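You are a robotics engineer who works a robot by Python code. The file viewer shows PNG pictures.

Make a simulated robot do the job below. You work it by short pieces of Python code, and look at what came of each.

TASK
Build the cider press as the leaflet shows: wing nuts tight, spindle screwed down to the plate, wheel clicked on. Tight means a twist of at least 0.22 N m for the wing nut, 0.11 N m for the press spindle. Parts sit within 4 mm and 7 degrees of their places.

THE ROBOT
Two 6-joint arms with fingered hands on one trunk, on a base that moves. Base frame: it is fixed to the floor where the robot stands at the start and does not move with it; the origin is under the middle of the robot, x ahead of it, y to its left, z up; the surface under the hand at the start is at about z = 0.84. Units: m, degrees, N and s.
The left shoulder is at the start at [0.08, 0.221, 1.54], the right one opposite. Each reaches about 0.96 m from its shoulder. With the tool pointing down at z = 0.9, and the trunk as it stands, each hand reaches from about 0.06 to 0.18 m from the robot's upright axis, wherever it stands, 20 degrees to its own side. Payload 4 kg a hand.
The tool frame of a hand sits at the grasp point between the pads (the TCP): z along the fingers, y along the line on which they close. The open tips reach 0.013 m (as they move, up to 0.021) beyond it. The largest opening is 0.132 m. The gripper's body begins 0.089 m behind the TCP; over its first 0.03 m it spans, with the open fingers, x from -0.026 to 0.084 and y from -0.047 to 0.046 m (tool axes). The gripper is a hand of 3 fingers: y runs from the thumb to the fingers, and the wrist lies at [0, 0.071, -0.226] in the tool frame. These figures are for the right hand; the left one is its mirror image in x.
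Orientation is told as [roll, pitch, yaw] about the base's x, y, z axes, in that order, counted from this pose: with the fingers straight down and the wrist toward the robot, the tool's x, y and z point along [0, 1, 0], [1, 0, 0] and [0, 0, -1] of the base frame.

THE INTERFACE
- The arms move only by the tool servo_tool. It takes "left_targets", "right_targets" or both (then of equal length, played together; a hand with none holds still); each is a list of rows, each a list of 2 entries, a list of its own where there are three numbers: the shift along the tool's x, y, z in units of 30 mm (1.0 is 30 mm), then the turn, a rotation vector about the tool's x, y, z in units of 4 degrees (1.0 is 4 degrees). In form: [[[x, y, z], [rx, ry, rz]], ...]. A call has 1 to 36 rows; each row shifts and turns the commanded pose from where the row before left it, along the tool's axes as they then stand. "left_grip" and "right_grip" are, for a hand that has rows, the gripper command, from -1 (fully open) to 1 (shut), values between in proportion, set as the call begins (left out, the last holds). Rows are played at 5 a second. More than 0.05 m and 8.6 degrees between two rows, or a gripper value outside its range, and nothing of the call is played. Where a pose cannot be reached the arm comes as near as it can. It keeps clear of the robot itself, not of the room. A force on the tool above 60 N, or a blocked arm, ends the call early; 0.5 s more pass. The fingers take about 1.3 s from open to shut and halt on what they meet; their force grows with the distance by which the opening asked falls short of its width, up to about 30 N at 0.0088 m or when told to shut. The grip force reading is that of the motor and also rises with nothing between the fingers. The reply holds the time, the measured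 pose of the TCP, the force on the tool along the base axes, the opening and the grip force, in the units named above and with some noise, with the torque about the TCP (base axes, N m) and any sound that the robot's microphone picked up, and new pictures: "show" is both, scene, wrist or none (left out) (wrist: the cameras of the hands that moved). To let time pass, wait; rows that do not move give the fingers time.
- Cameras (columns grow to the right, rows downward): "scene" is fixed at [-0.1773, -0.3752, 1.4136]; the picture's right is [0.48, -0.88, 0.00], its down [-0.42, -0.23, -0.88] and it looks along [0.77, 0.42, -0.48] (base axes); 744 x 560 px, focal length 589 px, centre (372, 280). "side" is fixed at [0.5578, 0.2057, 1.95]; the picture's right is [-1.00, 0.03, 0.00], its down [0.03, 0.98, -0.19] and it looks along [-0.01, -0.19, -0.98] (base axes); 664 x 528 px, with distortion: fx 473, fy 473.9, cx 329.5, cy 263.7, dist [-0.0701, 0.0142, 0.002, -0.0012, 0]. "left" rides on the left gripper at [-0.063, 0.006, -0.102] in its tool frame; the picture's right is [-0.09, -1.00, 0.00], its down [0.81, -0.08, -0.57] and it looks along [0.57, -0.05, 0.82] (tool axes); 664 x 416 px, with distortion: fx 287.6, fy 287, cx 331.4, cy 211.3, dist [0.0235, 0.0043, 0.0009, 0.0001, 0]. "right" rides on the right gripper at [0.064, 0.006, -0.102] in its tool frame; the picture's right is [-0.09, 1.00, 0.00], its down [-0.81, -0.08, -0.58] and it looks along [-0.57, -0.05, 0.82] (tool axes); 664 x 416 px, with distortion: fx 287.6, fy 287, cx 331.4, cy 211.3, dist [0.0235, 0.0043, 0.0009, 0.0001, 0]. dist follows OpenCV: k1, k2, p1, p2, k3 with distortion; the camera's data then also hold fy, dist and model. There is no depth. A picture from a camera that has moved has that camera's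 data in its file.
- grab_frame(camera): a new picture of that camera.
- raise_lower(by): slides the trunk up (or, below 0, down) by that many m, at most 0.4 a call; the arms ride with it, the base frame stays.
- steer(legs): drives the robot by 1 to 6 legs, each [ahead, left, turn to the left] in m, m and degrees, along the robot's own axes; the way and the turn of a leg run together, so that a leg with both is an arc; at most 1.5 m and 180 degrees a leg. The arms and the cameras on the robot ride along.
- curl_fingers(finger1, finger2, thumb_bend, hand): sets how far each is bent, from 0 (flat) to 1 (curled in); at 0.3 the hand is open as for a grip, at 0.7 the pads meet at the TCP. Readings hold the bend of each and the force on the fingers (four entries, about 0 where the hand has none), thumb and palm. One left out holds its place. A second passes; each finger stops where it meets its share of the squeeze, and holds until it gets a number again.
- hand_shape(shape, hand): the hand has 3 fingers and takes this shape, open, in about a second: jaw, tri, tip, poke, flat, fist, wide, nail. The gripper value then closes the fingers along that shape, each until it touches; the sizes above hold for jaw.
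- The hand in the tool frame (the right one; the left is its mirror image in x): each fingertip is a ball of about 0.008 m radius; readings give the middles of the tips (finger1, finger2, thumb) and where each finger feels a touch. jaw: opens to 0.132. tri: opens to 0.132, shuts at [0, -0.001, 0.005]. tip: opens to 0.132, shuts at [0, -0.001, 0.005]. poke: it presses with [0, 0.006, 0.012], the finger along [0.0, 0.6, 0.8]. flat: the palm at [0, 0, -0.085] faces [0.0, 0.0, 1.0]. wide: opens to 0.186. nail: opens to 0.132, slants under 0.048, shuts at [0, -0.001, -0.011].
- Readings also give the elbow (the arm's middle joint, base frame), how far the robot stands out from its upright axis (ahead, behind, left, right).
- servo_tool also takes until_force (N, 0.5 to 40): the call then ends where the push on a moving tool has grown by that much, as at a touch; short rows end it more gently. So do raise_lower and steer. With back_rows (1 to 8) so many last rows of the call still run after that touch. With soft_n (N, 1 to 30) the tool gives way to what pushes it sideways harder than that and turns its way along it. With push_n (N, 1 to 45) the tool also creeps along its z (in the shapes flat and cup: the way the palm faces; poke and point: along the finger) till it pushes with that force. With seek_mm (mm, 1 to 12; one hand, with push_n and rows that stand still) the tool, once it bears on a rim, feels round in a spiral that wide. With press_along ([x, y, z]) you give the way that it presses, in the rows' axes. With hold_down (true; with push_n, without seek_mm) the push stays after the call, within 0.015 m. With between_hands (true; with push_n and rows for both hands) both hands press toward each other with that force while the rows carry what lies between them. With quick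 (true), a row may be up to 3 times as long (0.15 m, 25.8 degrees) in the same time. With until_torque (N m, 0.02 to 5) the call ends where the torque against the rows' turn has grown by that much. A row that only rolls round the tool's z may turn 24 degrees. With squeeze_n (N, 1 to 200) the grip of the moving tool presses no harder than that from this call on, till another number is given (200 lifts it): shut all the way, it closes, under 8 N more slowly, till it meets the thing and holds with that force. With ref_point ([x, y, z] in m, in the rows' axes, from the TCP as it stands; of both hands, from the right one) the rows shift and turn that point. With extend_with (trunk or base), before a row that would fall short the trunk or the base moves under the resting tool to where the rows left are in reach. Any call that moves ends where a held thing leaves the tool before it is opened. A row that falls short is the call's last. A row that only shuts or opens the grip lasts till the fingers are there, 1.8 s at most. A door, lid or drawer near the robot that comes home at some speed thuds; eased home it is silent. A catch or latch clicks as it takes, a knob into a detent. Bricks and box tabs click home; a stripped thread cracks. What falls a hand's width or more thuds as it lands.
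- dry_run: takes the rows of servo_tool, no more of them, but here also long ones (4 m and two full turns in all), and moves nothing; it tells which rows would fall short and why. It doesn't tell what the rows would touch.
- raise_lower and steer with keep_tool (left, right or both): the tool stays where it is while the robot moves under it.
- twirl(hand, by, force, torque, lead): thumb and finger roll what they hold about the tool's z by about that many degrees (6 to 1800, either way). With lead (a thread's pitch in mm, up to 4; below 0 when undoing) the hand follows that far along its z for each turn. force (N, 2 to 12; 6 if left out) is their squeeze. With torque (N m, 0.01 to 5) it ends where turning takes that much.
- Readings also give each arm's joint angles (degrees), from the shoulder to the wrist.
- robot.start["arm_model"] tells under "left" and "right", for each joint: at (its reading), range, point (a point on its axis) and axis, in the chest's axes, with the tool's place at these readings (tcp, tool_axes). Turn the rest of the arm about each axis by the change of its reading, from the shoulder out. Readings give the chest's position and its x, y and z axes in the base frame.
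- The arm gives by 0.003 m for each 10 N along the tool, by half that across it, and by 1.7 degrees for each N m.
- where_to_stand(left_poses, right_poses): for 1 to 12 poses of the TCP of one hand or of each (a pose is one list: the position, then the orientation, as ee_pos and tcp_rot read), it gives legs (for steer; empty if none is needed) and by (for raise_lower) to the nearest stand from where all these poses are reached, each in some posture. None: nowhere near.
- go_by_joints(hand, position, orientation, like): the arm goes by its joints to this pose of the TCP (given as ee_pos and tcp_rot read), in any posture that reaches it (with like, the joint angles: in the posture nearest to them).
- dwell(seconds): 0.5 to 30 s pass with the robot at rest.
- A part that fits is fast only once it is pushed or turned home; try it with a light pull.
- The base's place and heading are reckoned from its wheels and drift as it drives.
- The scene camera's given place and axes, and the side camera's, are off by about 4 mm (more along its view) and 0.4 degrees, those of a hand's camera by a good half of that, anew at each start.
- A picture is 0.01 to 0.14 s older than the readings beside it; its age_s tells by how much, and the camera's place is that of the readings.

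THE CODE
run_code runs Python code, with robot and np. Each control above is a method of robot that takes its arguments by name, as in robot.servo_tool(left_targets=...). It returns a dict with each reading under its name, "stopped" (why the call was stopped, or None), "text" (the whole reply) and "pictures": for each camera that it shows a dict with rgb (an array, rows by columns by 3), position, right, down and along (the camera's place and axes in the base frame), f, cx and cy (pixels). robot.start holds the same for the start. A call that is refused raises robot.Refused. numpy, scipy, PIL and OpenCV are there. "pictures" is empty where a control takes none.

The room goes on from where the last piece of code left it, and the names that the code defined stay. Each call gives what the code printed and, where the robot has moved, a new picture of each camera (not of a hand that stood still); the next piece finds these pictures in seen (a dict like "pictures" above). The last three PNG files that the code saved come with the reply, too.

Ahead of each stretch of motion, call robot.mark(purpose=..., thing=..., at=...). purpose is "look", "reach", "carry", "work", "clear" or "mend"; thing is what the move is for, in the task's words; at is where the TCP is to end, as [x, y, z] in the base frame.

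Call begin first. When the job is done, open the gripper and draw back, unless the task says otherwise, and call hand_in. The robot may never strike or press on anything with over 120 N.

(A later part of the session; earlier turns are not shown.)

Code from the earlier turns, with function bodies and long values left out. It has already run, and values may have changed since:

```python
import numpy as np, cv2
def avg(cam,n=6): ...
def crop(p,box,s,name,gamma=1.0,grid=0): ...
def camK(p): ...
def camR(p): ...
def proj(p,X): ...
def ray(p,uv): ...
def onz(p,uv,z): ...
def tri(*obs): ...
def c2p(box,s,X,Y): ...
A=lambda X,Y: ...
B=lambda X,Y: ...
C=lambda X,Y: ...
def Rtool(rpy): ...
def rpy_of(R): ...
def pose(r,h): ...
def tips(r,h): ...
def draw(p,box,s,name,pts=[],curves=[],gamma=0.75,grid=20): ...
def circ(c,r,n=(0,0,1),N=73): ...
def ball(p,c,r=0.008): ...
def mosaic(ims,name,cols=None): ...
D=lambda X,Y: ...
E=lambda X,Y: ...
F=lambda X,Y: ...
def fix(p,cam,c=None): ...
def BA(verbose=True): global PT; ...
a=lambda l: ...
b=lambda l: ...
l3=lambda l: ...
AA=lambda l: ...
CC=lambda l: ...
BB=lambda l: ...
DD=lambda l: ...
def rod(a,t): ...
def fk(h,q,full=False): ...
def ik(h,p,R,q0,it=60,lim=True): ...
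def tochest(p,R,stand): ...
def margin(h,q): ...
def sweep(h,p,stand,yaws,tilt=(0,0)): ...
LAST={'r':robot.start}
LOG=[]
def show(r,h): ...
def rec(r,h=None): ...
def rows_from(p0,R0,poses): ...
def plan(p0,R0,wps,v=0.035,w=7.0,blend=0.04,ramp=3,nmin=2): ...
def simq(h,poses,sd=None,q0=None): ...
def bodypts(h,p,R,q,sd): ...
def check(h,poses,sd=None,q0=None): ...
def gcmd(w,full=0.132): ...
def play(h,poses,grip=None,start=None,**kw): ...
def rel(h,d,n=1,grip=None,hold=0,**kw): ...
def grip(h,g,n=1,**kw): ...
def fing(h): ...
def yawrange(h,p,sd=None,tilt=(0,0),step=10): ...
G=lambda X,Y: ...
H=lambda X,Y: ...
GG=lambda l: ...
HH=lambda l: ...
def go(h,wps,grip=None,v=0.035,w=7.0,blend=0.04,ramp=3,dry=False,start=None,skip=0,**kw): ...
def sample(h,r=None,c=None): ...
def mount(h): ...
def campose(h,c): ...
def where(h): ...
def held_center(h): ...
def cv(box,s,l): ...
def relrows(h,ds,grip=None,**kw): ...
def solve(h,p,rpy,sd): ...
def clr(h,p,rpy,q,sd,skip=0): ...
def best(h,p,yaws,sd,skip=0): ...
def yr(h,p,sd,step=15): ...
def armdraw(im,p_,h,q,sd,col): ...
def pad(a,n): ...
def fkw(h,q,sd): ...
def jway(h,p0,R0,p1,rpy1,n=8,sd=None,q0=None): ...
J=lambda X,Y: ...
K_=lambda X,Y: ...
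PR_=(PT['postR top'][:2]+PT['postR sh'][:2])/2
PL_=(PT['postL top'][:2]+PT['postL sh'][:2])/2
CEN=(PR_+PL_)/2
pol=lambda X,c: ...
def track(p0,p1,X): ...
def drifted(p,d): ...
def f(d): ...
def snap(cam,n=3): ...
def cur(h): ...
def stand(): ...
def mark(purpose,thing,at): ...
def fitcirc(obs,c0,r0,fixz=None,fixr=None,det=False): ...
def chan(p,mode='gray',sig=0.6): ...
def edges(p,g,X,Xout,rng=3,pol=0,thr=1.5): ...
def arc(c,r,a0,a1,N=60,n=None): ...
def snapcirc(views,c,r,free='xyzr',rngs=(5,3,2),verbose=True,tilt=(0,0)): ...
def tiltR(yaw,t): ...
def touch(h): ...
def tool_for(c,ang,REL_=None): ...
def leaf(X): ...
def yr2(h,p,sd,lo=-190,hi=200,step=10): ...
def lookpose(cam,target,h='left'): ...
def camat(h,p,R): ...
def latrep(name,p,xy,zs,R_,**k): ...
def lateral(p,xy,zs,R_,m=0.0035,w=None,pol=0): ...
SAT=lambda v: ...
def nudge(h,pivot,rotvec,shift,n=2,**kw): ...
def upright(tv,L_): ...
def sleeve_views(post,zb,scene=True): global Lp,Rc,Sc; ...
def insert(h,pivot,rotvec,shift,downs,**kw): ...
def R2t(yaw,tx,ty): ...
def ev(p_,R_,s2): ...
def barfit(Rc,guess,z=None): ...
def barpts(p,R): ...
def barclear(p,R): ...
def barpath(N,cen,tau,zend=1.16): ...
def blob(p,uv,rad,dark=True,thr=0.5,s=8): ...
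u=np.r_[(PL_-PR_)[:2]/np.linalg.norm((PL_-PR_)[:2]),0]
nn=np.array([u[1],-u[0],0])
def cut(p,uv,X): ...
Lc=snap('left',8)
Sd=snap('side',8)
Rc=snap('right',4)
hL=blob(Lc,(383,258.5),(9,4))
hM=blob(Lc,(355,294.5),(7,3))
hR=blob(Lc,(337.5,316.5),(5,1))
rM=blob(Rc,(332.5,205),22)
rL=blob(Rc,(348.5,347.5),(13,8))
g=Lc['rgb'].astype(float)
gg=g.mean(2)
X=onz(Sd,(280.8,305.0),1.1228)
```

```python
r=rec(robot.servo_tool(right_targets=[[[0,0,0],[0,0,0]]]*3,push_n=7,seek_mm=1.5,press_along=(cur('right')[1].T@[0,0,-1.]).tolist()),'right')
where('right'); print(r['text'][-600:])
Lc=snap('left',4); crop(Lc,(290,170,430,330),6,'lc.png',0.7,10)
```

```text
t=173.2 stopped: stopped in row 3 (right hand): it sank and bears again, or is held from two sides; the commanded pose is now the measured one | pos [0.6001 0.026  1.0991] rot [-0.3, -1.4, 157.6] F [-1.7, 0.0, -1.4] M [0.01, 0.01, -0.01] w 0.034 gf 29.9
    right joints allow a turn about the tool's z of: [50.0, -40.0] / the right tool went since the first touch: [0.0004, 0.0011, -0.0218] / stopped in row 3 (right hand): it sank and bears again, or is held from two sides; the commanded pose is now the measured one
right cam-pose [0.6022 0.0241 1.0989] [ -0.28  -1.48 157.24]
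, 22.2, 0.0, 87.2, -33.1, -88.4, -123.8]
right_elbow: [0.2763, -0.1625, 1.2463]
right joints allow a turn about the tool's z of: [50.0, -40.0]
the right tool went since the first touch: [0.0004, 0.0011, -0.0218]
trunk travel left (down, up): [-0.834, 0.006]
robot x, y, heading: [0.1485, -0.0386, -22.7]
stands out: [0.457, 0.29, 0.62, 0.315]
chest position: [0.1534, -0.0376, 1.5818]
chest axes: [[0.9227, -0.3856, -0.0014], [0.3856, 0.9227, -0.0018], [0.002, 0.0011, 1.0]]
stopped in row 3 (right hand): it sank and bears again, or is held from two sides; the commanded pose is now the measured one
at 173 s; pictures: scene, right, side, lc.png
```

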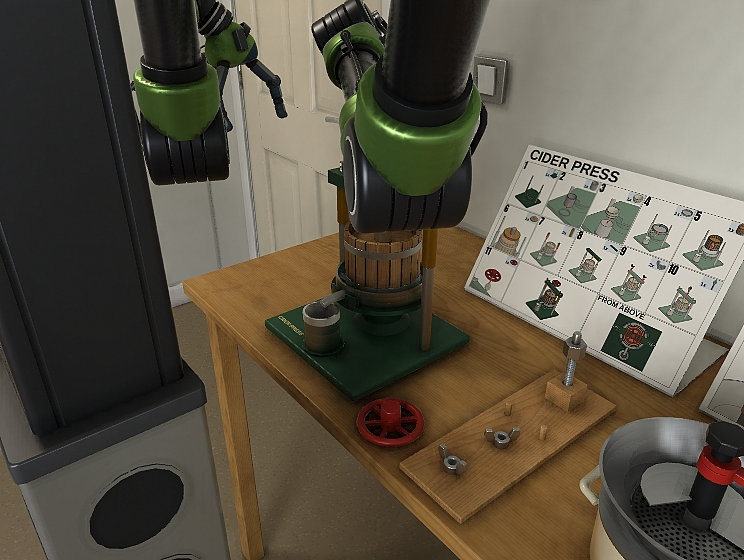

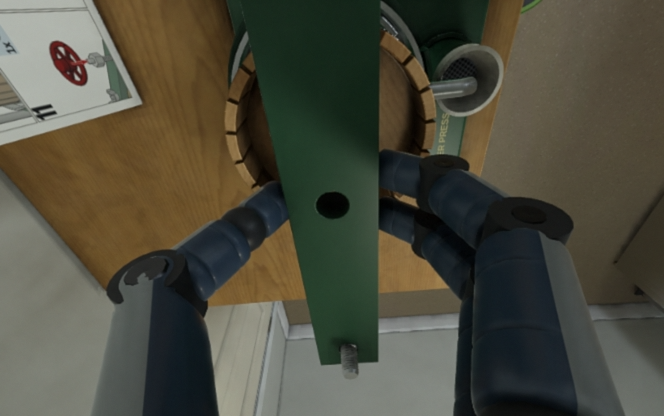

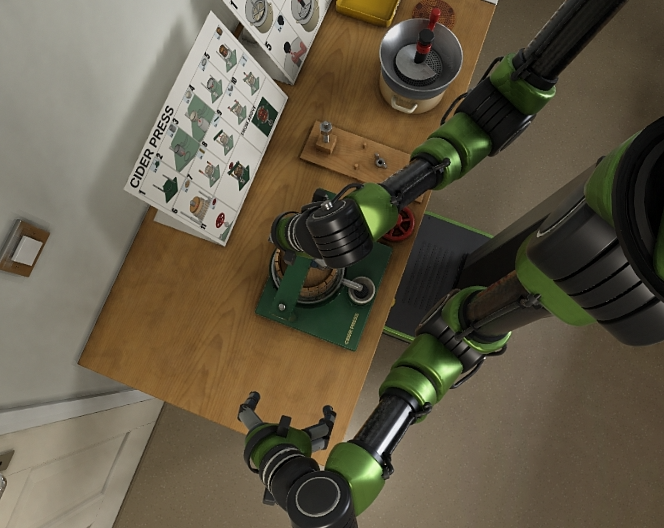

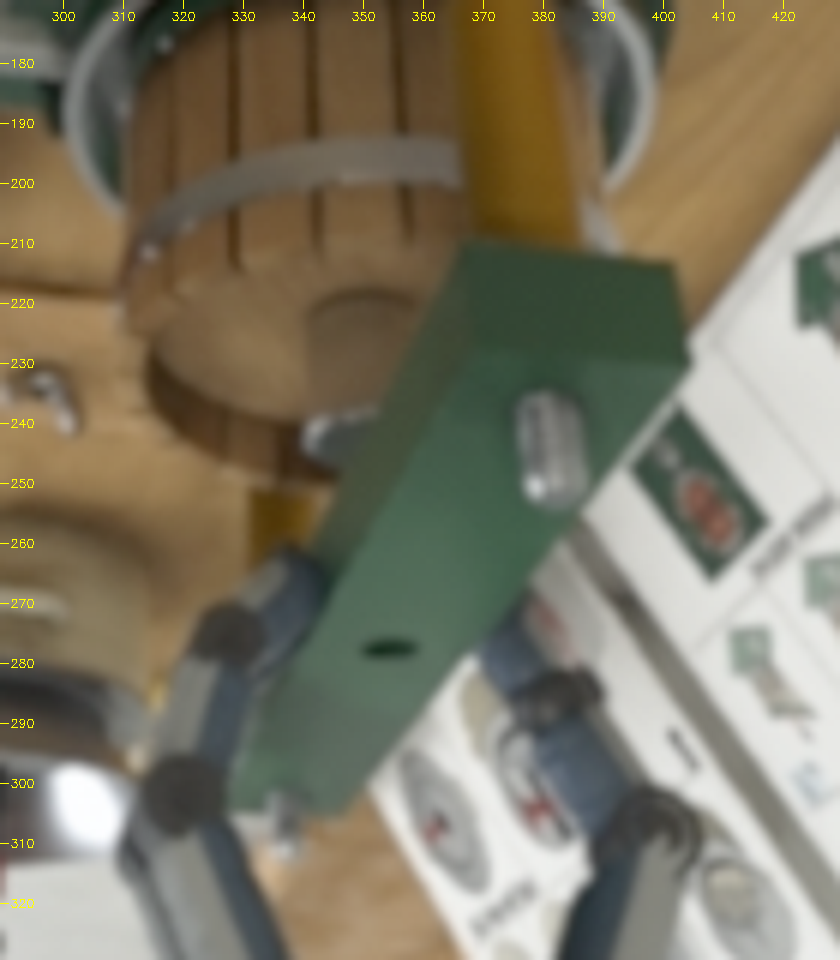

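```python
Sc=snap('scene',8); Sd=snap('side',8); Rc=snap('right',6)
pB,RB=cur('right')
mid=snapcirc([(Rc,'gray',1,[(0,360)])],np.r_[CEN[:2]+[0.001,0.001],1.102],0.0066,'xy',(9,4,2)); print('mid hole at z1.102',mid[:3])
print('post L top',onz(Rc,(350,375),1.1175))
ims=[draw(Sc,(430,415,535,485),9,'x.png',[],[],0.7,10),draw(Sd,(365,145,425,195),12.6,'x.png',[],[],0.7,10)]
mosaic(ims,'m.png'); crop(Sc,(545,320,605,415),9,'sp.png',0.7,10); crop(Rc,(320,325,385,390),12,'rc.png',0.7,10)
sd=stand()
def yrange(h,p,sd,t=0):
    o=[]
    for y in range(-190,230,10):
        q,ok=solve(h,p,(0,0,y),sd); m=1 if h=='left' else -1
        if ok and q[4]<0 and abs(q[5]-m*(y-sd[2]))<100 and margin(h,q)>1.5: o.append(y)
    segs=[];
    for y in o:
        if segs and y-segs[-1][1]==10: segs[-1][1]=y
        else: segs.append([y,y])
    return segs
ah=np.array([np.cos(np.radians(sd[2])),np.sin(np.radians(sd[2]))])
for back in (0,0.05,0.1,0.15,0.2,0.25):
    s2=(sd[0]-back*ah[0],sd[1]-back*ah[1],sd[2],sd[3])
    print(back,[yrange('right',np.r_[X[:2],z],s2) for X,z in((PR_,1.125),(PL_,1.125),(CEN,1.2))])
```

```text
fit [0.6019 0.0229 1.102  0.0066] tilt [0. 0.] n 90 med 0.26
mid hole at z1.102 [0.6019 0.0229 1.102 ]
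post L top [0.6438 0.1231 1.1175]
0 [[[-140, -70], [120, 190]], [[-130, -20], [100, 200]], [[-130, -70], [130, 200]]]
0.05 [[[-150, -70], [110, 190]], [[-130, -50], [120, 200]], [[-140, -70], [120, 190]]]
0.1 [[[-150, -70], [110, 180]], [[-140, -80], [140, 200]], [[-140, -60], [110, 190]]]
0.15 [[[-150, -70], [100, 180]], [[-140, -110], [160, 200]], [[-140, -60], [100, 190]]]
0.2 [[[-160, -60], [80, 180]], [], [[-150, -60], [100, 180]]]
0.25 [[[-160, -70], [90, 180]], [], [[-150, -100], [130, 180]]]
at 173 s; pictures: m.png, sp.png, rc.png
```

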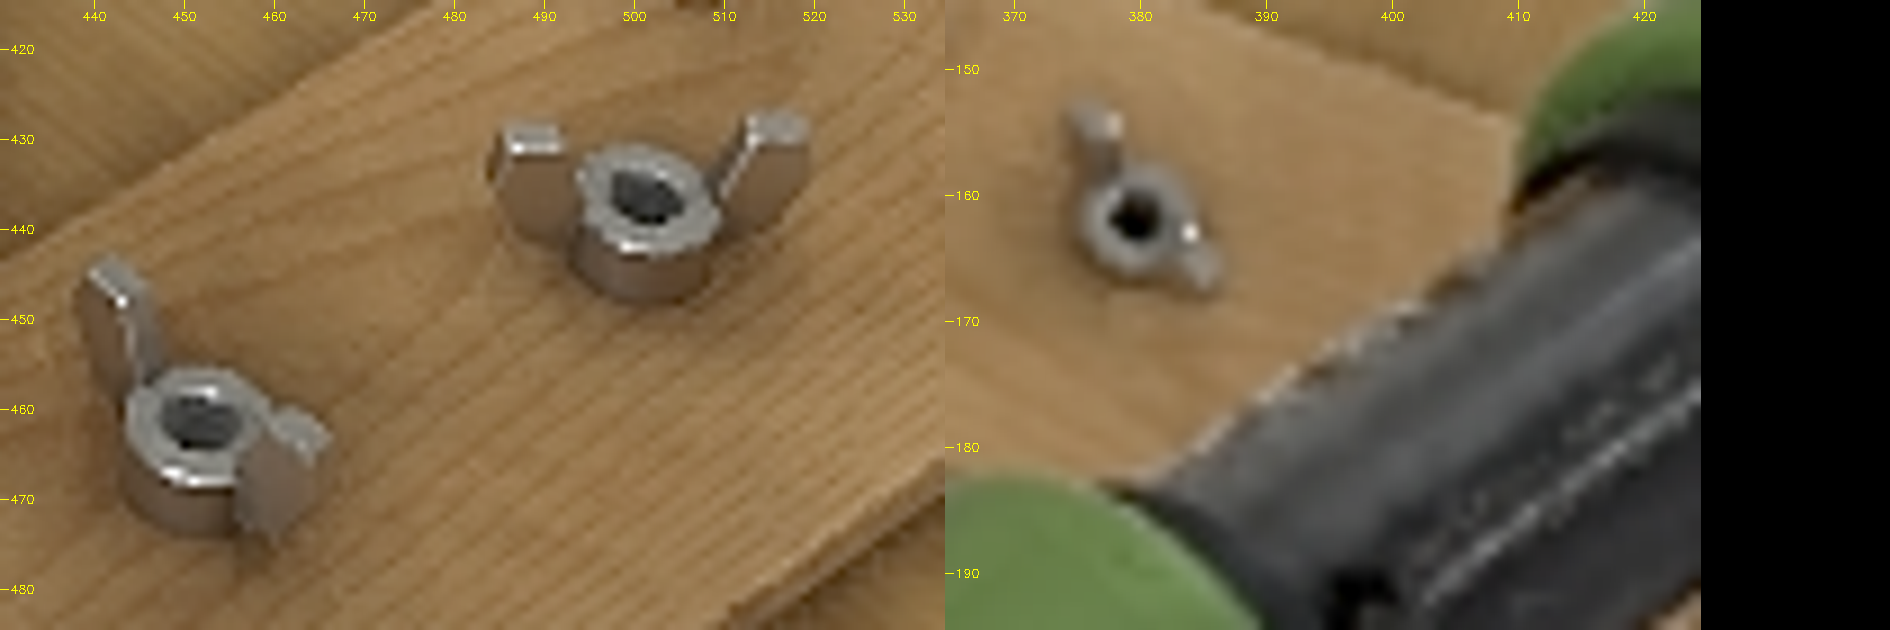

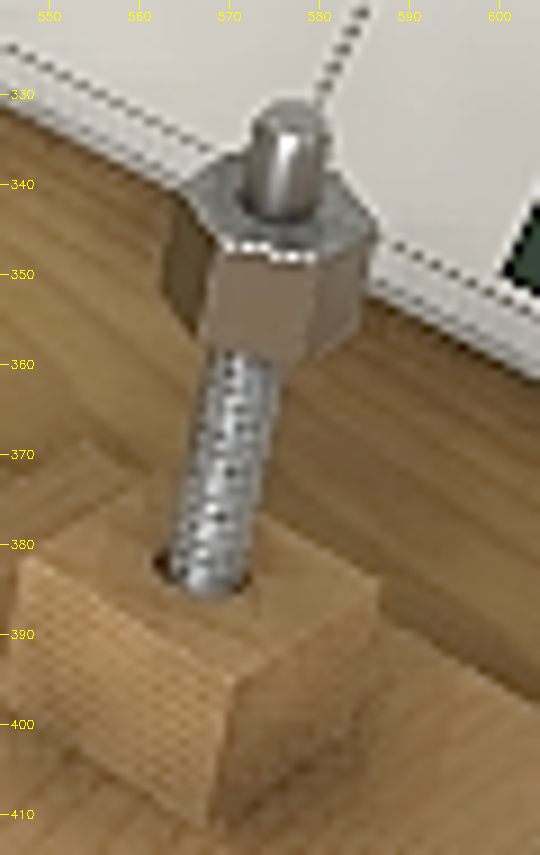

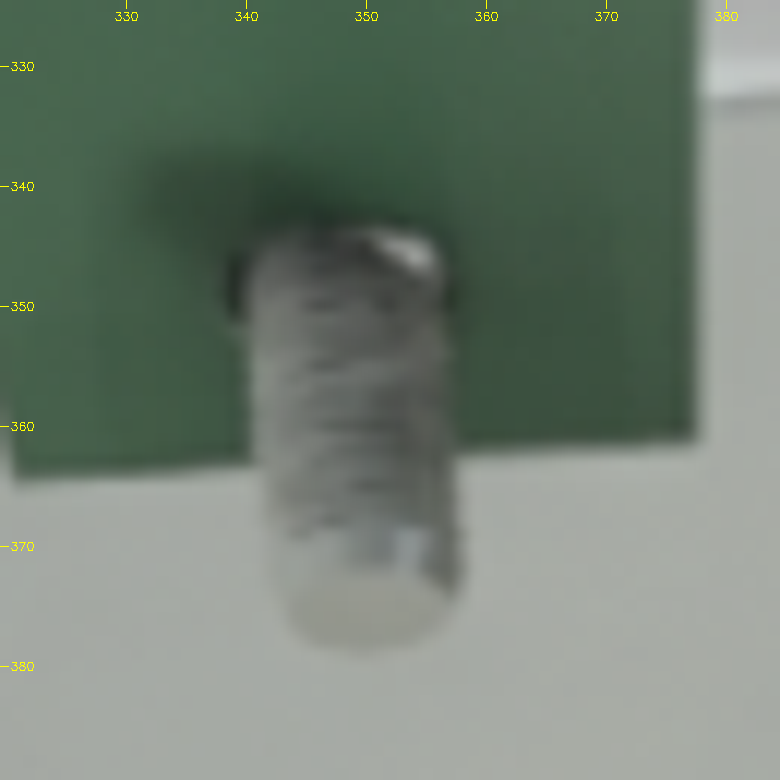

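```python
print('hub1',tri((Sc,(501.3,436.4)),(Sd,(379.7,162.0))))
w1=tri((Sc,(488.6,429.5)),(Sd,(385.0,165.6)))[0]; w2=tri((Sc,(515.8,428.4)),(Sd,(376.5,154.2)))[0]; print(w1,w2,np.degrees(np.arctan2(*(w2-w1)[[1,0]])),np.linalg.norm(w2-w1))
zt=(w1[2]+w2[2])/2
a1=onz(Sc,(488.6,429.5),zt); a2=onz(Sc,(515.8,428.4),zt); print(np.degrees(np.arctan2(*(a2-a1)[[1,0]])),(a1+a2)/2)
b1=onz(Sc,(442.3,445.3),zt); b2=onz(Sc,(463.0,462.3),zt); print('nut2',np.degrees(np.arctan2(*(b1-b2)[[1,0]])),(b1+b2)/2,np.linalg.norm(b1-b2), onz(Sc,(451.8,461.6),0.8605))
for nm,X in(('nut1',(0.4213,-0.2497,0.862)),('nut2',(0.3498,-0.2086,0.862)),('nut1 hi',(0.4213,-0.2497,0.92)),('nut2 hi',(0.3498,-0.2086,0.92)),('spin',(0.5521,-0.3029,0.945)),('wheel',(0.3915,-0.1,0.87))): print(nm,yrange('right',X,sd))
c1=snapcirc([(Sc,'br',-1,[(-60,120)])],(0.4213,-0.2497,0.8605),0.011,'xyr',(3,2))
draw(Sc,(430,415,535,485),12,'x.png',[],[arc((0.4213,-0.2497,0.8605),0.011,0,360,40),arc((0.4213,-0.2497,0.8485),0.011,0,360,40),arc((0.3498,-0.2086,0.8605),0.011,0,360,40),arc((0.3498,-0.2086,0.8485),0.011,0,360,40)],0.7,10);
```

```text
hub1 (array([ 0.422 , -0.2492,  0.8601]), [array([-0.2,  0. ]), array([-0.1, -0.1])])
[ 0.4115 -0.2339  0.874 ] [ 0.4305 -0.2643  0.8738] -57.930022760373156 0.03586320804476462
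-58.09786637961641 [ 0.4214 -0.2494  0.8739]
nut2 66.55021422648431 [ 0.3492 -0.2086  0.8739] 0.03625859797572908 [ 0.349  -0.2087  0.8605]
nut1 [[-170, -30], [40, 180]]
nut2 [[-160, -20], [50, 190]]
nut1 hi [[-170, -60], [70, 170]]
nut2 hi [[-150, -50], [80, 190]]
spin [[-170, -60], [50, 160]]
wheel [[-140, 0], [70, 200]]
fit [ 0.4226 -0.2492  0.8605  0.01  ] tilt [0. 0.] n 43 med 0.13
at 173 s; pictures: x.png
```

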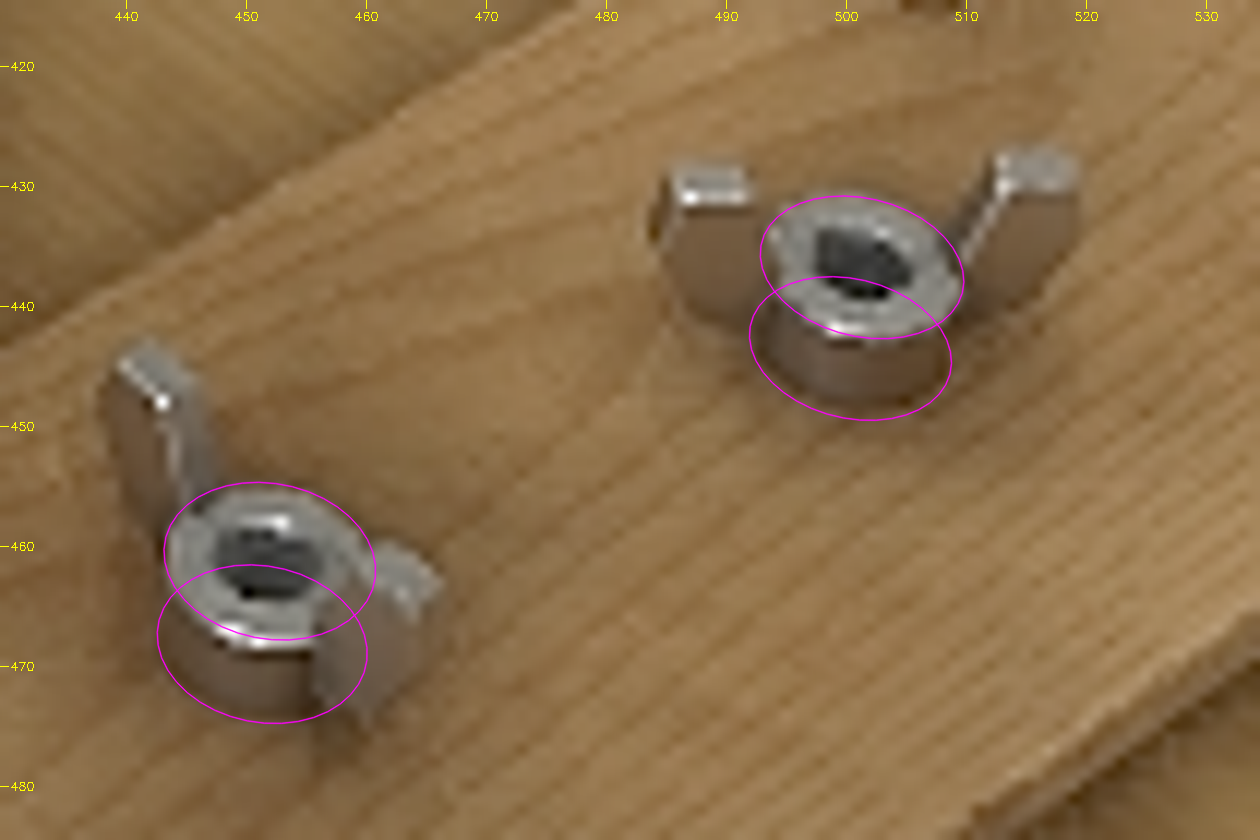

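```python
N2=np.array([0.3492,-0.2086,0.8605]); N1=np.array([0.4219,-0.2493,0.8603])
p,R=cur('right')
mark('clear','crossbar',[p[0]-0.005,p[1]-0.005,1.15])
grip('right',gcmd(0.052))
Rn=tiltR(156.5,-2.8); tgt=N2-Rn@[0,0.001,0]; tgt[2]=0.897
mark('reach','wing nut',[tgt[0],tgt[1],0.862])
p,R=cur('right')
r=go('right',[((p[0]-0.003,p[1]-0.002,1.155),None),((0.47,-0.07,1.15),None),((tgt[0]+0.005,tgt[1]+0.005,0.97),Rn),(tgt,Rn)],blend=[0.025,0.08,0.05],v=0.04)
where('right'); print(r['right_fingertips'])
Rc=snap('right',5); Lc=snap('left',4)
draw(Rc,(230,100,450,280),5,'rc.png',[N2],[arc(N2,0.010,0,360,40)],0.75,20); crop(Lc,(290,170,430,330),5,'lc.png',0.7,10)
```

```text
t=175.1 stopped: None | pos [0.5992 0.0255 1.099 ] rot [-0.3, -1.4, 157.5] F [0.0, -0.1, -1.1] M [0.01, -0.02, 0.02] w 0.0525 gf 0.1
    right joints allow a turn about the tool's z of: [50.0, -40.0]
rows 16 unreach [] min margin 14 post clear 0.074 q end [ -51.  -29.  106.  -34.  -58. -115.]
t=179.2 stopped: None | pos [ 0.3494 -0.207   0.8958] rot [-0.3, -2.7, 157.1] F [0.7, 0.3, 0.1] M [0.0, 0.0, 0.03] w 0.0524 gf 0.1
    right joints allow a turn about the tool's z of: [90.0, -30.0]
right cam-pose [ 0.3497 -0.2077  0.8953] [ -0.33  -2.61 156.78]
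[[0.0124, 0.0339, 0.0046], [-0.0113, 0.035, 0.0052], [-0.0002, -0.0355, 0.0037]]
at 179 s; pictures: scene, right, side, rc.png, lc.png
```

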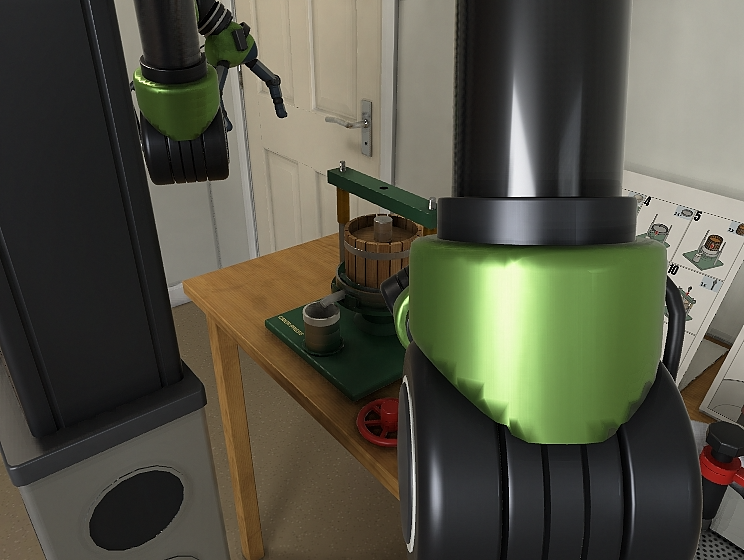

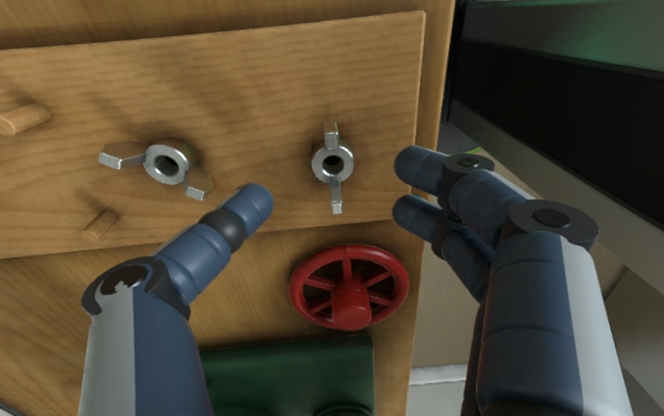

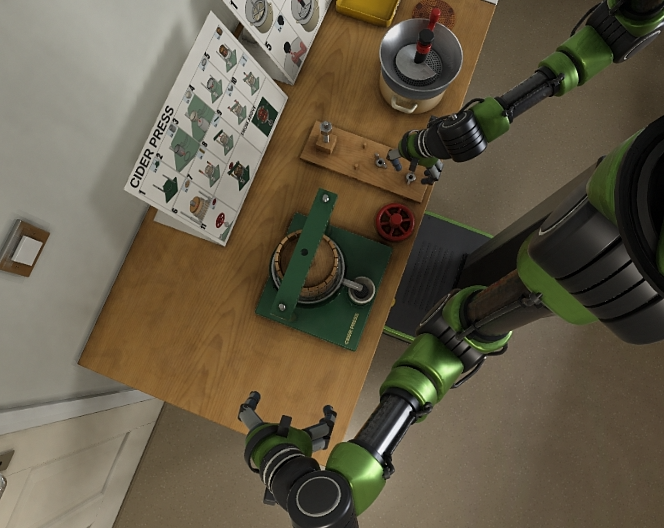

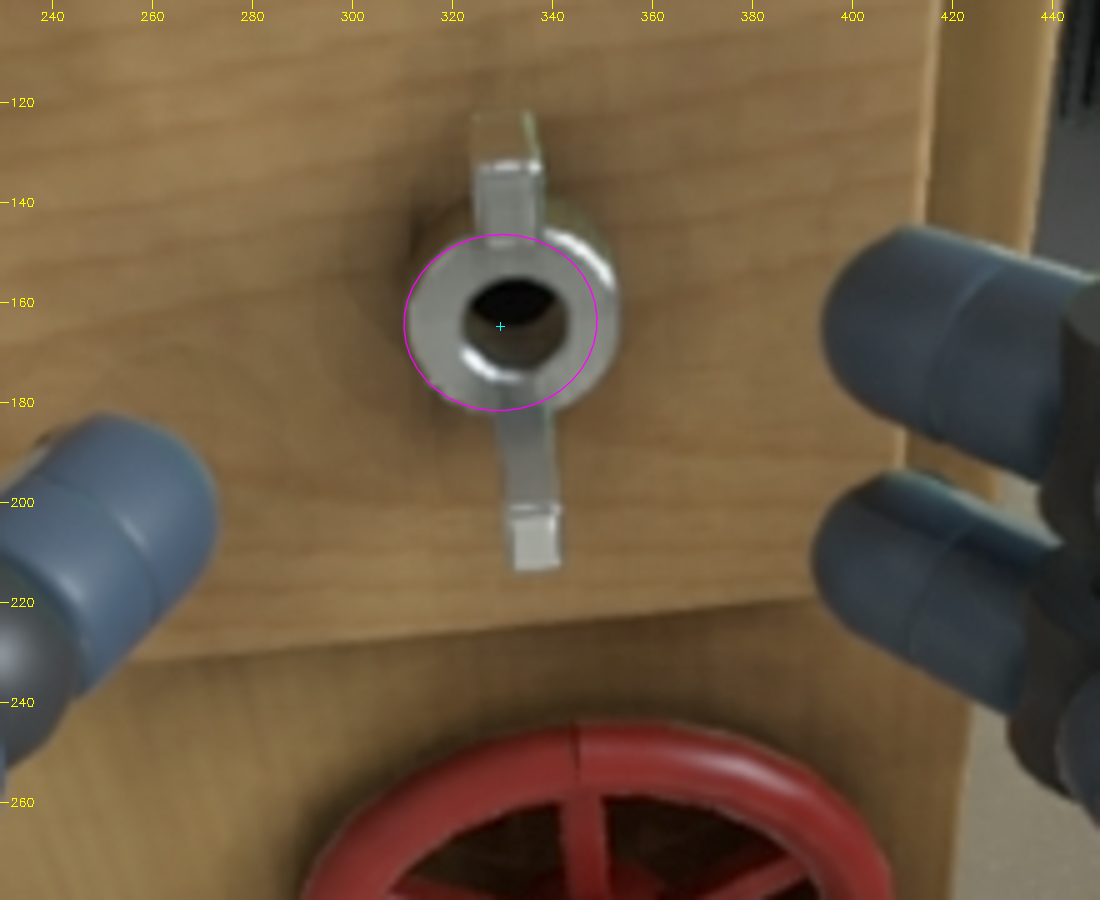

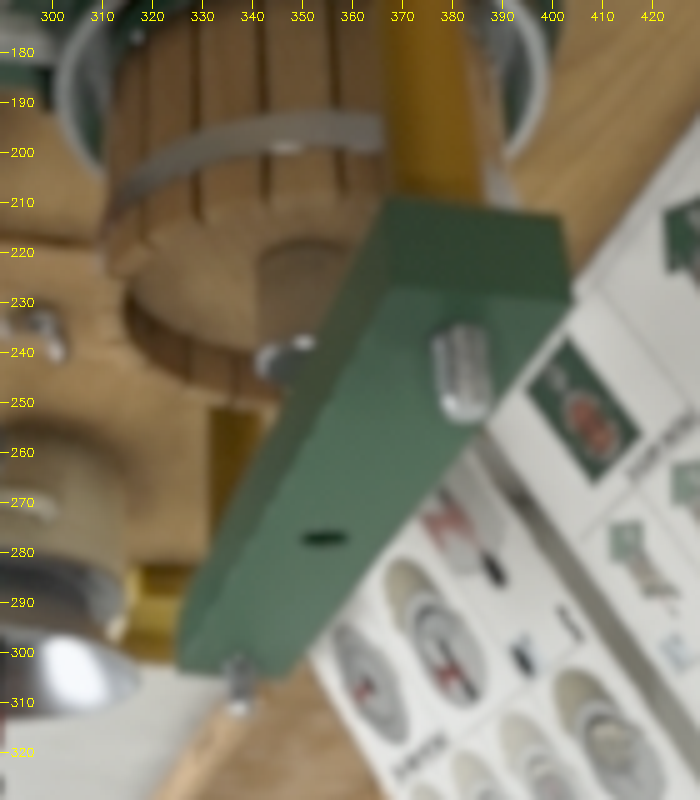

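```python
print(r['right_elbow'])
h1=snapcirc([(Rc,'br',-1,[(0,360)])],N2+[-0.001,0.0006,0],0.0108,'xyr',(4,3,2))
h2=snapcirc([(Rc,'gray',1,[(0,360)])],h1[:3],0.0054,'xyr',(3,2))
wa=onz(Rc,(331.3,132.7),0.874); wb=onz(Rc,(336.2,201.3),0.874); print(wa,wb,np.degrees(np.arctan2(*(wb-wa)[[1,0]])),(wa+wb)/2)
print('wing outer',onz(Rc,(330.5,122.5),0.874),onz(Rc,(336.7,213.3),0.874),'thick',np.linalg.norm(onz(Rc,(331.7,207),0.874)-onz(Rc,(341.7,207),0.874)))
p,R=cur('right'); print('in tool',R.T@(h2[:3]-p))
h3=snapcirc([(Rc,'gray',1,[(0,360)])],onz(Rc,(167,165),0.8605),0.0054,'xyr',(4,3,2))
print(onz(Rc,(110,160),0.874),onz(Rc,(196,193),0.874))
```

```text
[0.0121, -0.3461, 1.2334]
fit [ 0.3478 -0.2078  0.8605  0.0111] tilt [0. 0.] n 79 med 0.25
fit [ 0.3477 -0.2079  0.8605  0.0055] tilt [0. 0.] n 90 med 0.23
[ 0.3386 -0.2277  0.874 ] [ 0.3534 -0.195   0.874 ] 65.65345562348875 [ 0.346  -0.2114  0.874 ]
wing outer [ 0.3368 -0.2318  0.874 ] [ 0.3567 -0.1883  0.874 ] thick 0.005161726983421285
in tool [0.0011 0.0002 0.0349]
fit [ 0.4205 -0.2486  0.8605  0.0056] tilt [0. 0.] n 90 med 0.27
[ 0.4294 -0.264   0.874 ] [ 0.4099 -0.2332  0.874 ]
at 179 s; pictures: none, as the robot has not moved
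```

```python
N2=h2[:3].copy(); N1=h3[:3].copy()
Rn=tiltR(155.8,-2.8); tgt=np.r_[N2[:2],0.857]-Rn@[0.0012,0.002,0.0048]; print(tgt)
p,R=cur('right')
ps=[(tgt+[0,0,dz],Rn) for dz in(0.028,0.022,0.017,0.012,0.007,0.004,0.002,0.0,-0.0015,-0.003)]
ps[0]=((p[:2]*0.4+tgt[:2]*0.6).tolist()+[ps[0][0][2]],Rn); ps[0]=(np.array(ps[0][0]),Rn)
r=play('right',ps,gcmd(0.042),until_force=1.5); where('right')
Rc=snap('right',3); draw(Rc,(230,110,450,290),5,'rc.png',[N2],[arc(N2,0.011,0,360,40)],0.75,20);
```

```text
[ 0.3502 -0.2077  0.8617]
t=181.4 stopped: stopped in row 8 (right hand): the force on the tool changed by as much as was asked; the commanded pose now lies on the row's line, as far along as the tool got | pos [ 0.3507 -0.207   0.8655] rot [0.1, -3.0, 156.2] F [-0.5, 0.3, 0.6] M [-0.03, -0.02, 0.02] w 0.0411 gf 0.0
    right joints allow a turn about the tool's z of: [110.0, -30.0] / stopped in row 8 (right hand): the force on the tool changed by as much as was asked; the commanded pose now lies on the row's line, as far along as the tool got
right cam-pose [ 0.3509 -0.2089  0.8655] [  0.22  -3.04 155.78]
at 181 s; pictures: scene, right, side, rc.png
```

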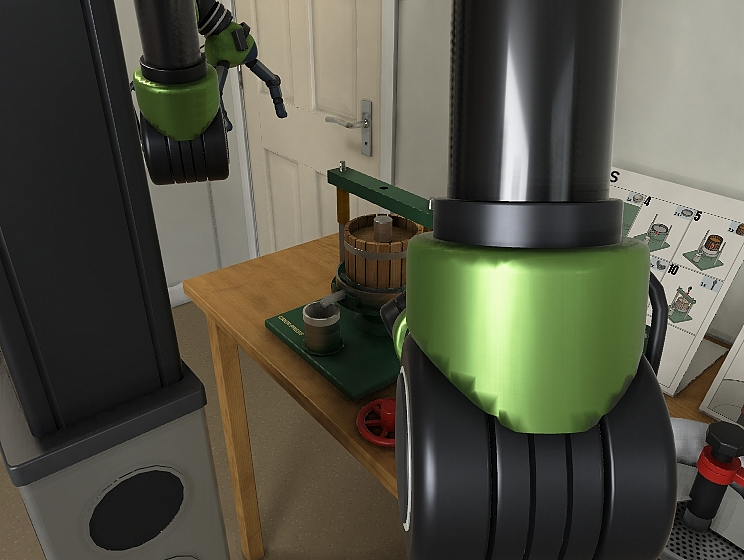

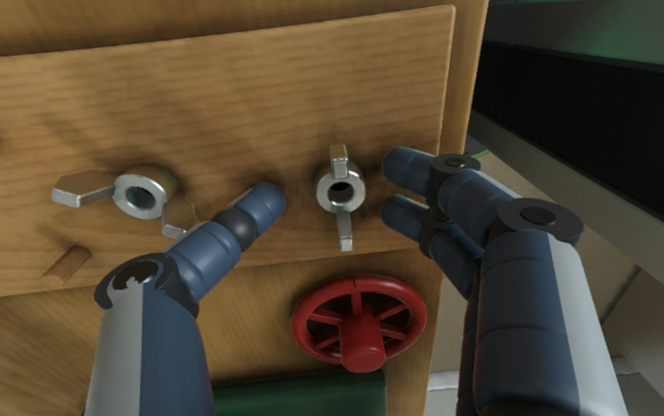

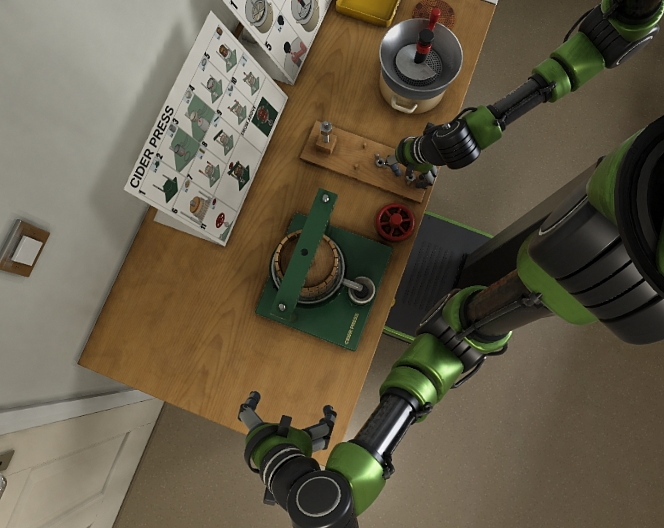

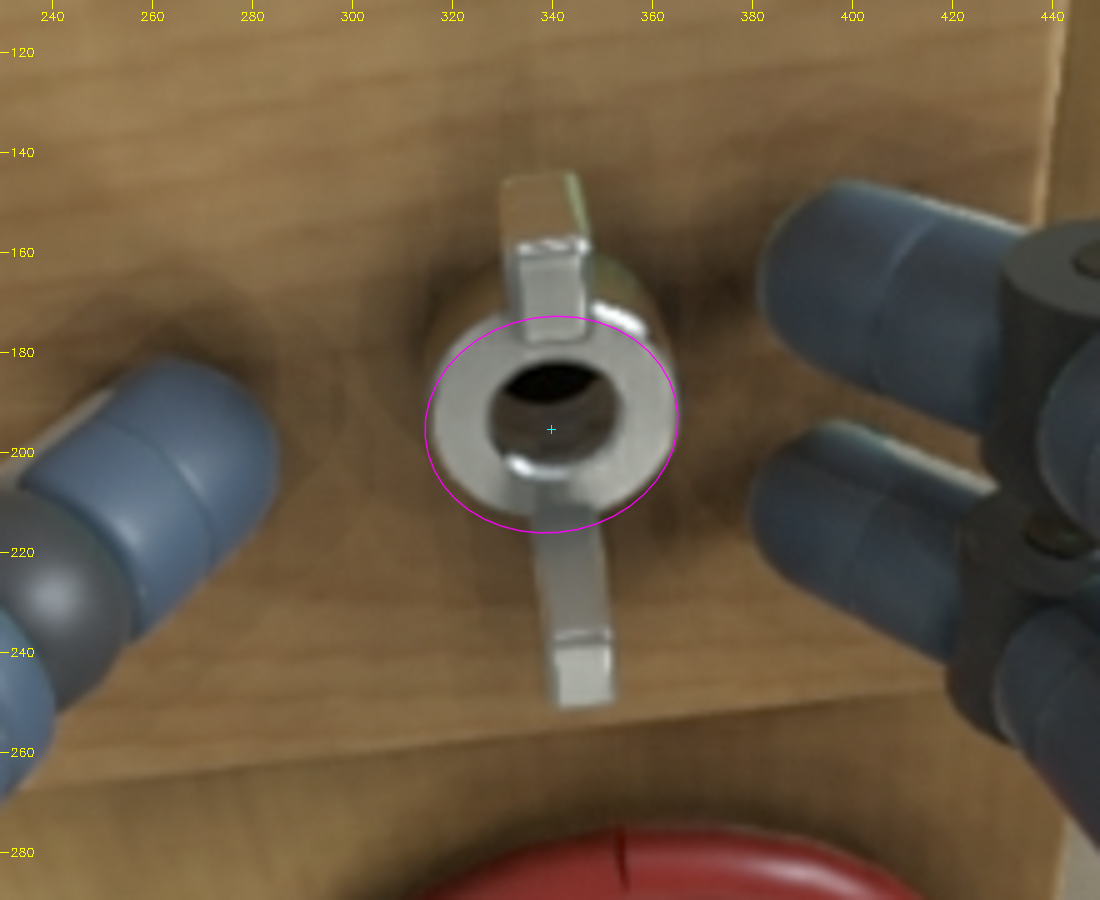

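```python
print(r['right_finger forces'],r['right_fingertips'],r.get('right_touch'))
p,R=cur('right')
for z in (0.858,0.8595,0.861):
    h2=snapcirc([(Rc,'gray',1,[(0,360)])],onz(Rc,(340.5,193),z),0.0054,'xyr',(3,2),False); h1=snapcirc([(Rc,'br',-1,[(0,360)])],h2[:3],0.0108,'xyr',(3,2),False); print(z,h2[:4],h1[:4],R.T@(h2[:3]-p))
h2=snapcirc([(Rc,'gray',1,[(0,360)])],onz(Rc,(340.5,193),0.8595),0.0054,'xyr',(3,2),False)
tips=[p+R@np.array(t) for t in r['right_fingertips']]; print(np.array(tips))
draw(Rc,(290,130,410,260),8,'rc.png',tips,[arc(h2[:3]-[0,0,dz],rr,0,360,40) for dz in(0,0.011) for rr in(0.0055,0.011)],0.6,20);
```

```text
[0.0, 0.0, 0.1, 0.0, 1.4, 0.0] [[0.0119, 0.0292, 0.0054], [-0.0118, 0.0277, 0.0054], [0.0, -0.0294, 0.0035]] [None, None, [-0.0012, -0.0317, 0.0144]]
0.858 [ 0.3472 -0.2077  0.858   0.0056] [ 0.3471 -0.2077  0.858   0.0113] [0.0004 0.0034 0.0077]
0.8595 [ 0.3469 -0.2085  0.8595  0.0056] [ 0.3468 -0.2086  0.8595  0.0111] [0.0013 0.0035 0.0062]
0.861 [ 0.3465 -0.2094  0.861   0.0055] [ 0.3465 -0.2094  0.861   0.011 ] [0.0022 0.0035 0.0047]
[[ 0.3191 -0.2077  0.8617]
 [ 0.3302 -0.1867  0.8616]
 [ 0.3775 -0.2209  0.8605]]
at 181 s; pictures: rc.png
```

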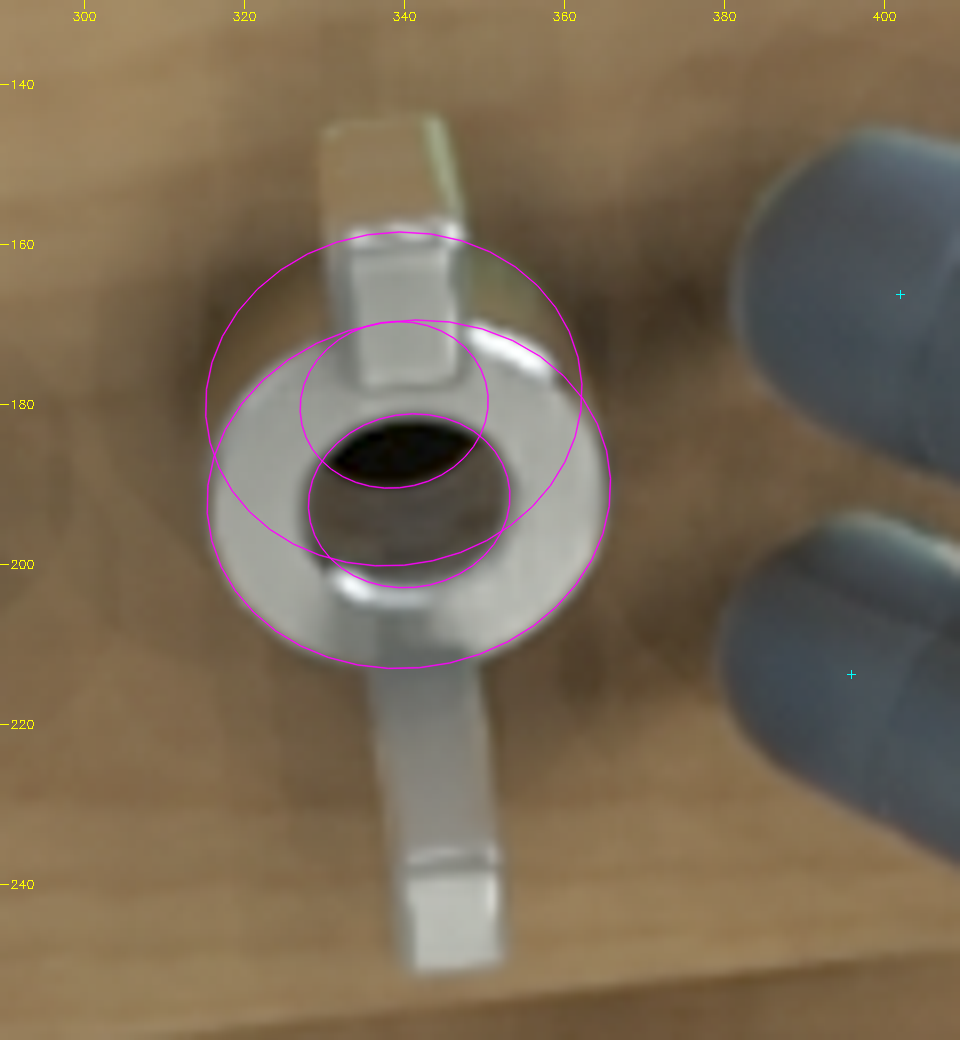

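```python
p,R=cur('right'); piv=p+R@[0,-0.03,0.013]
# sign: turn so that the finger side goes down
ax=R[:,0]; s_=1 if (np.cross(ax,R[:,1]))[2]<0 else -1
r=nudge('right',piv,ax*s_*np.radians(1.8),R@[0.0008,0.0014,0],n=1)
r=grip('right',1,squeeze_n=14); print(r['right_finger forces'],r['right_fingertips'],r.get('right_touch'))
pg,Rg=where('right')
mark('carry','wing nut',[PL_[0],PL_[1],1.128])
r=relrows('right',[[0,0,0.004],[0,0,0.008],[0,0,0.008]]); print(r['right_finger forces'],r['right_fingertips'],r.get('right_touch'))
Rc=snap('right',4); p,R=cur('right'); crop(Rc,(270,130,430,270),7,'rc.png',0.6,20)
```

```text
t=182.1 stopped: None | pos [ 0.3495 -0.206   0.8657] rot [0.2, -1.1, 156.1] F [0.8, 0.5, 2.3] M [0.02, -0.09, 0.05] w 0.0405 gf 0.0
    right joints allow a turn about the tool's z of: [110.0, -30.0]
t=183.9 stopped: None | pos [ 0.3492 -0.2062  0.8653] rot [0.3, -1.2, 156.0] F [-0.7, 0.2, -0.5] M [0.01, 0.01, 0.0] w 0.0133 gf 13.7
    right joints allow a turn about the tool's z of: [110.0, -30.0]
[8.4, 5.9, 0.0, 0.0, 12.7, 0.1] [[0.0116, 0.0159, 0.0051], [-0.0122, 0.013, 0.0039], [-0.0007, -0.0129, 0.0035]] [[0.0087, 0.0112, 0.0048], [-0.007, 0.01, 0.0055], [0.0023, -0.0078, 0.0042]]
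right cam-pose [ 0.3506 -0.2082  0.8652] [  0.25  -1.16 155.81]
t=185.1 stopped: None | pos [ 0.3481 -0.2073  0.8859] rot [0.3, -1.2, 156.1] F [0.2, -0.3, 0.3] M [0.01, -0.02, 0.0] w 0.0123 gf 9.8
    right joints allow a turn about the tool's z of: [100.0, -30.0]
[6.1, 4.6, 0.0, 0.0, 9.0, 0.1] [[0.0116, 0.0159, 0.0051], [-0.0122, 0.013, 0.0039], [0.0003, -0.0144, 0.0038]] [[0.0097, 0.0119, 0.0046], [-0.0074, 0.0099, 0.0051], [0.0002, -0.0085, 0.0035]]
at 185 s; pictures: scene, right, side, rc.png
```

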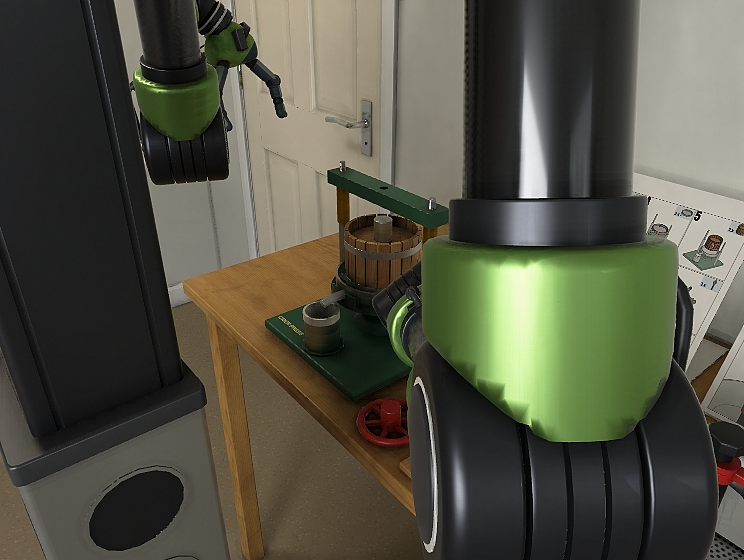

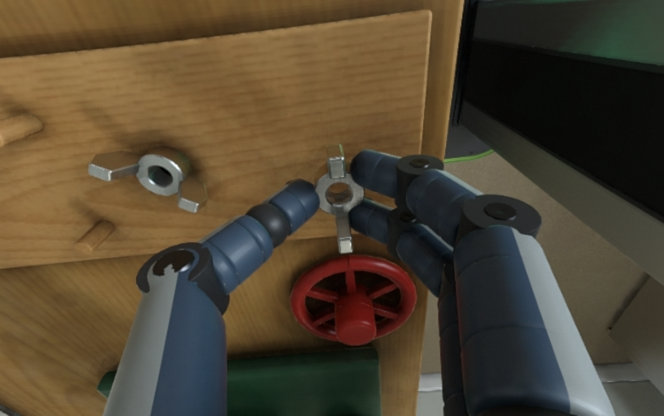

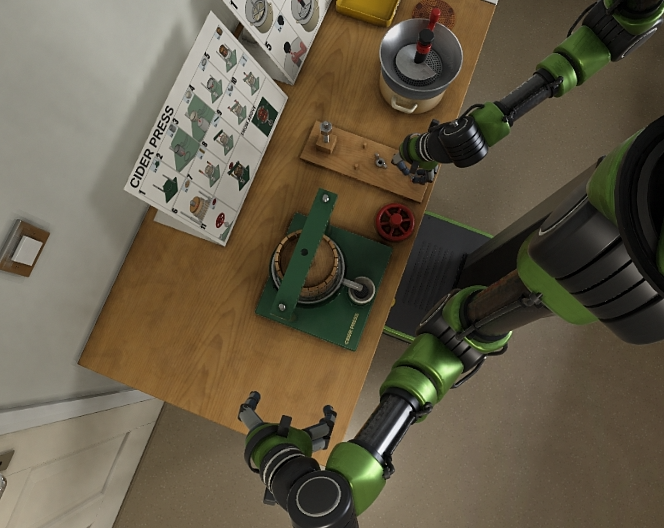

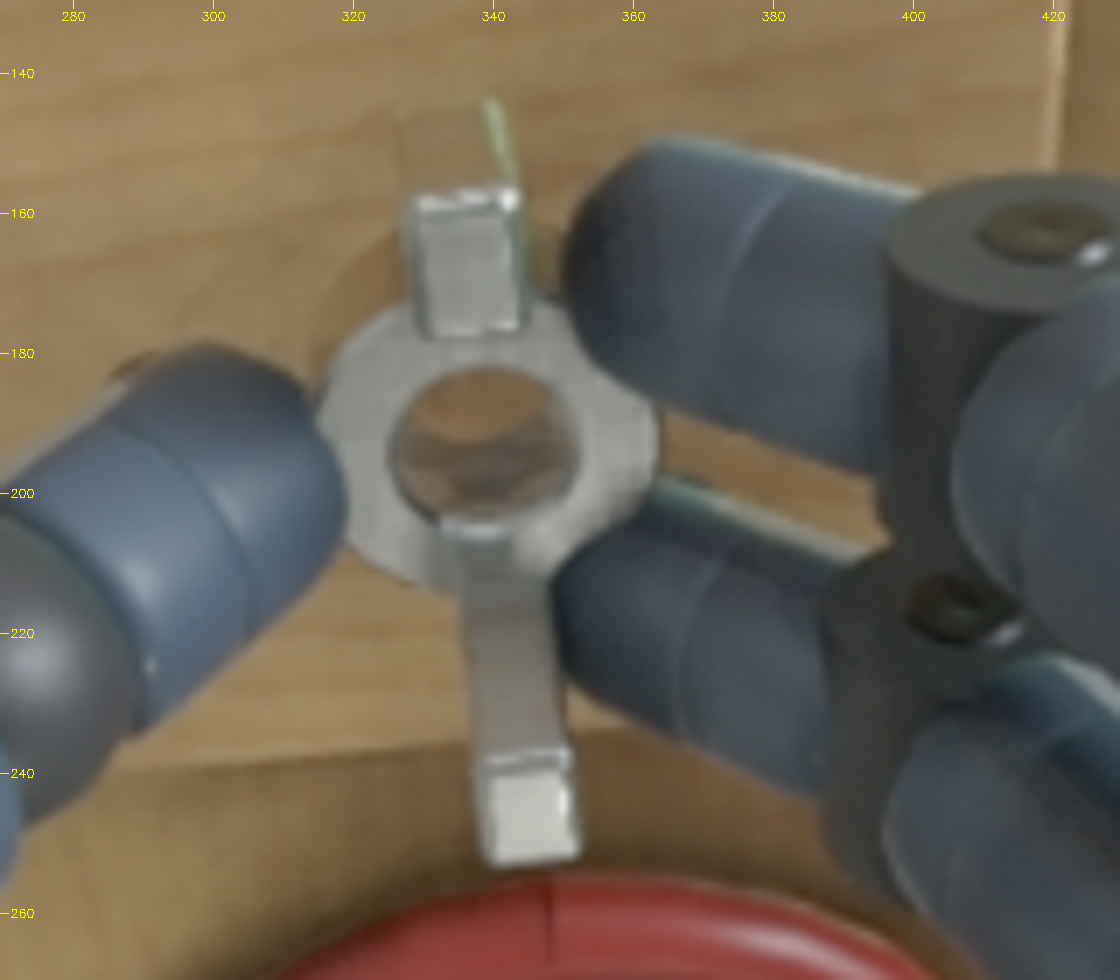

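```python
def nutfit(Rc,p,R,uv=(338.8,193)):
    o=np.array(Rc['position']); v=ray(Rc,uv)[0]; X=o+v*((0.0047-(R.T@(o-p))[2])/(R.T@v)[2])
    a_=snapcirc([(Rc,'br',1,[(0,360)])],X,0.0055,'xyr',(3,2),False) if False else None
    return X
p,R=cur('right'); X=nutfit(Rc,p,R); print(X,R.T@(X-p))
draw(Rc,(290,130,390,260),8,'rc.png',[X],[arc(X-[0,0,dz],rr,0,360,40) for dz in(0,0.011) for rr in(0.0055,0.011)],0.6,20)
print(r['text'][r['text'].find('right_ee'):])
```

```text
[ 0.3464 -0.2094  0.8816] [0.002  0.0027 0.0047]
right_ee_pos: [0.3481, -0.2073, 0.8859]
right_tcp_rot: [0.3, -1.2, 156.1]
right_contact_force: [0.2, -0.3, 0.3]
right_moment: [0.01, -0.02, 0.0]
right_width: 0.0123
right_finger_force: 9.8
right_shape: jaw
right_bend: [0.65, 0.67, 0.66]
right_finger forces: [6.1, 4.6, 0.0, 0.0, 9.0, 0.1]
right_fingertips: [[0.0116, 0.0159, 0.0051], [-0.0122, 0.013, 0.0039], [0.0003, -0.0144, 0.0038]]
right_touch: [[0.0097, 0.0119, 0.0046], [-0.0074, 0.0099, 0.0051], [0.0002, -0.0085, 0.0035]]
right_joint angles: [-54.9, -28.5, 0.0, 104.1, -38.1, -58.0, -108.3]
right_elbow: [0.0134, -0.353, 1.2325]
right joints allow a turn about the tool's z of: [100.0, -30.0]
trunk travel left (down, up): [-0.834, 0.006]
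robot x, y, heading: [0.1485, -0.0385, -22.7]
stands out: [0.383, 0.29, 0.62, 0.417]
chest position: [0.1505, -0.0381, 1.5812]
chest axes: [[0.9227, -0.3856, -0.0007], [0.3856, 0.9227, -0.0006], [0.0009, 0.0003, 1.0]]
at 185 s; pictures: rc.png
```

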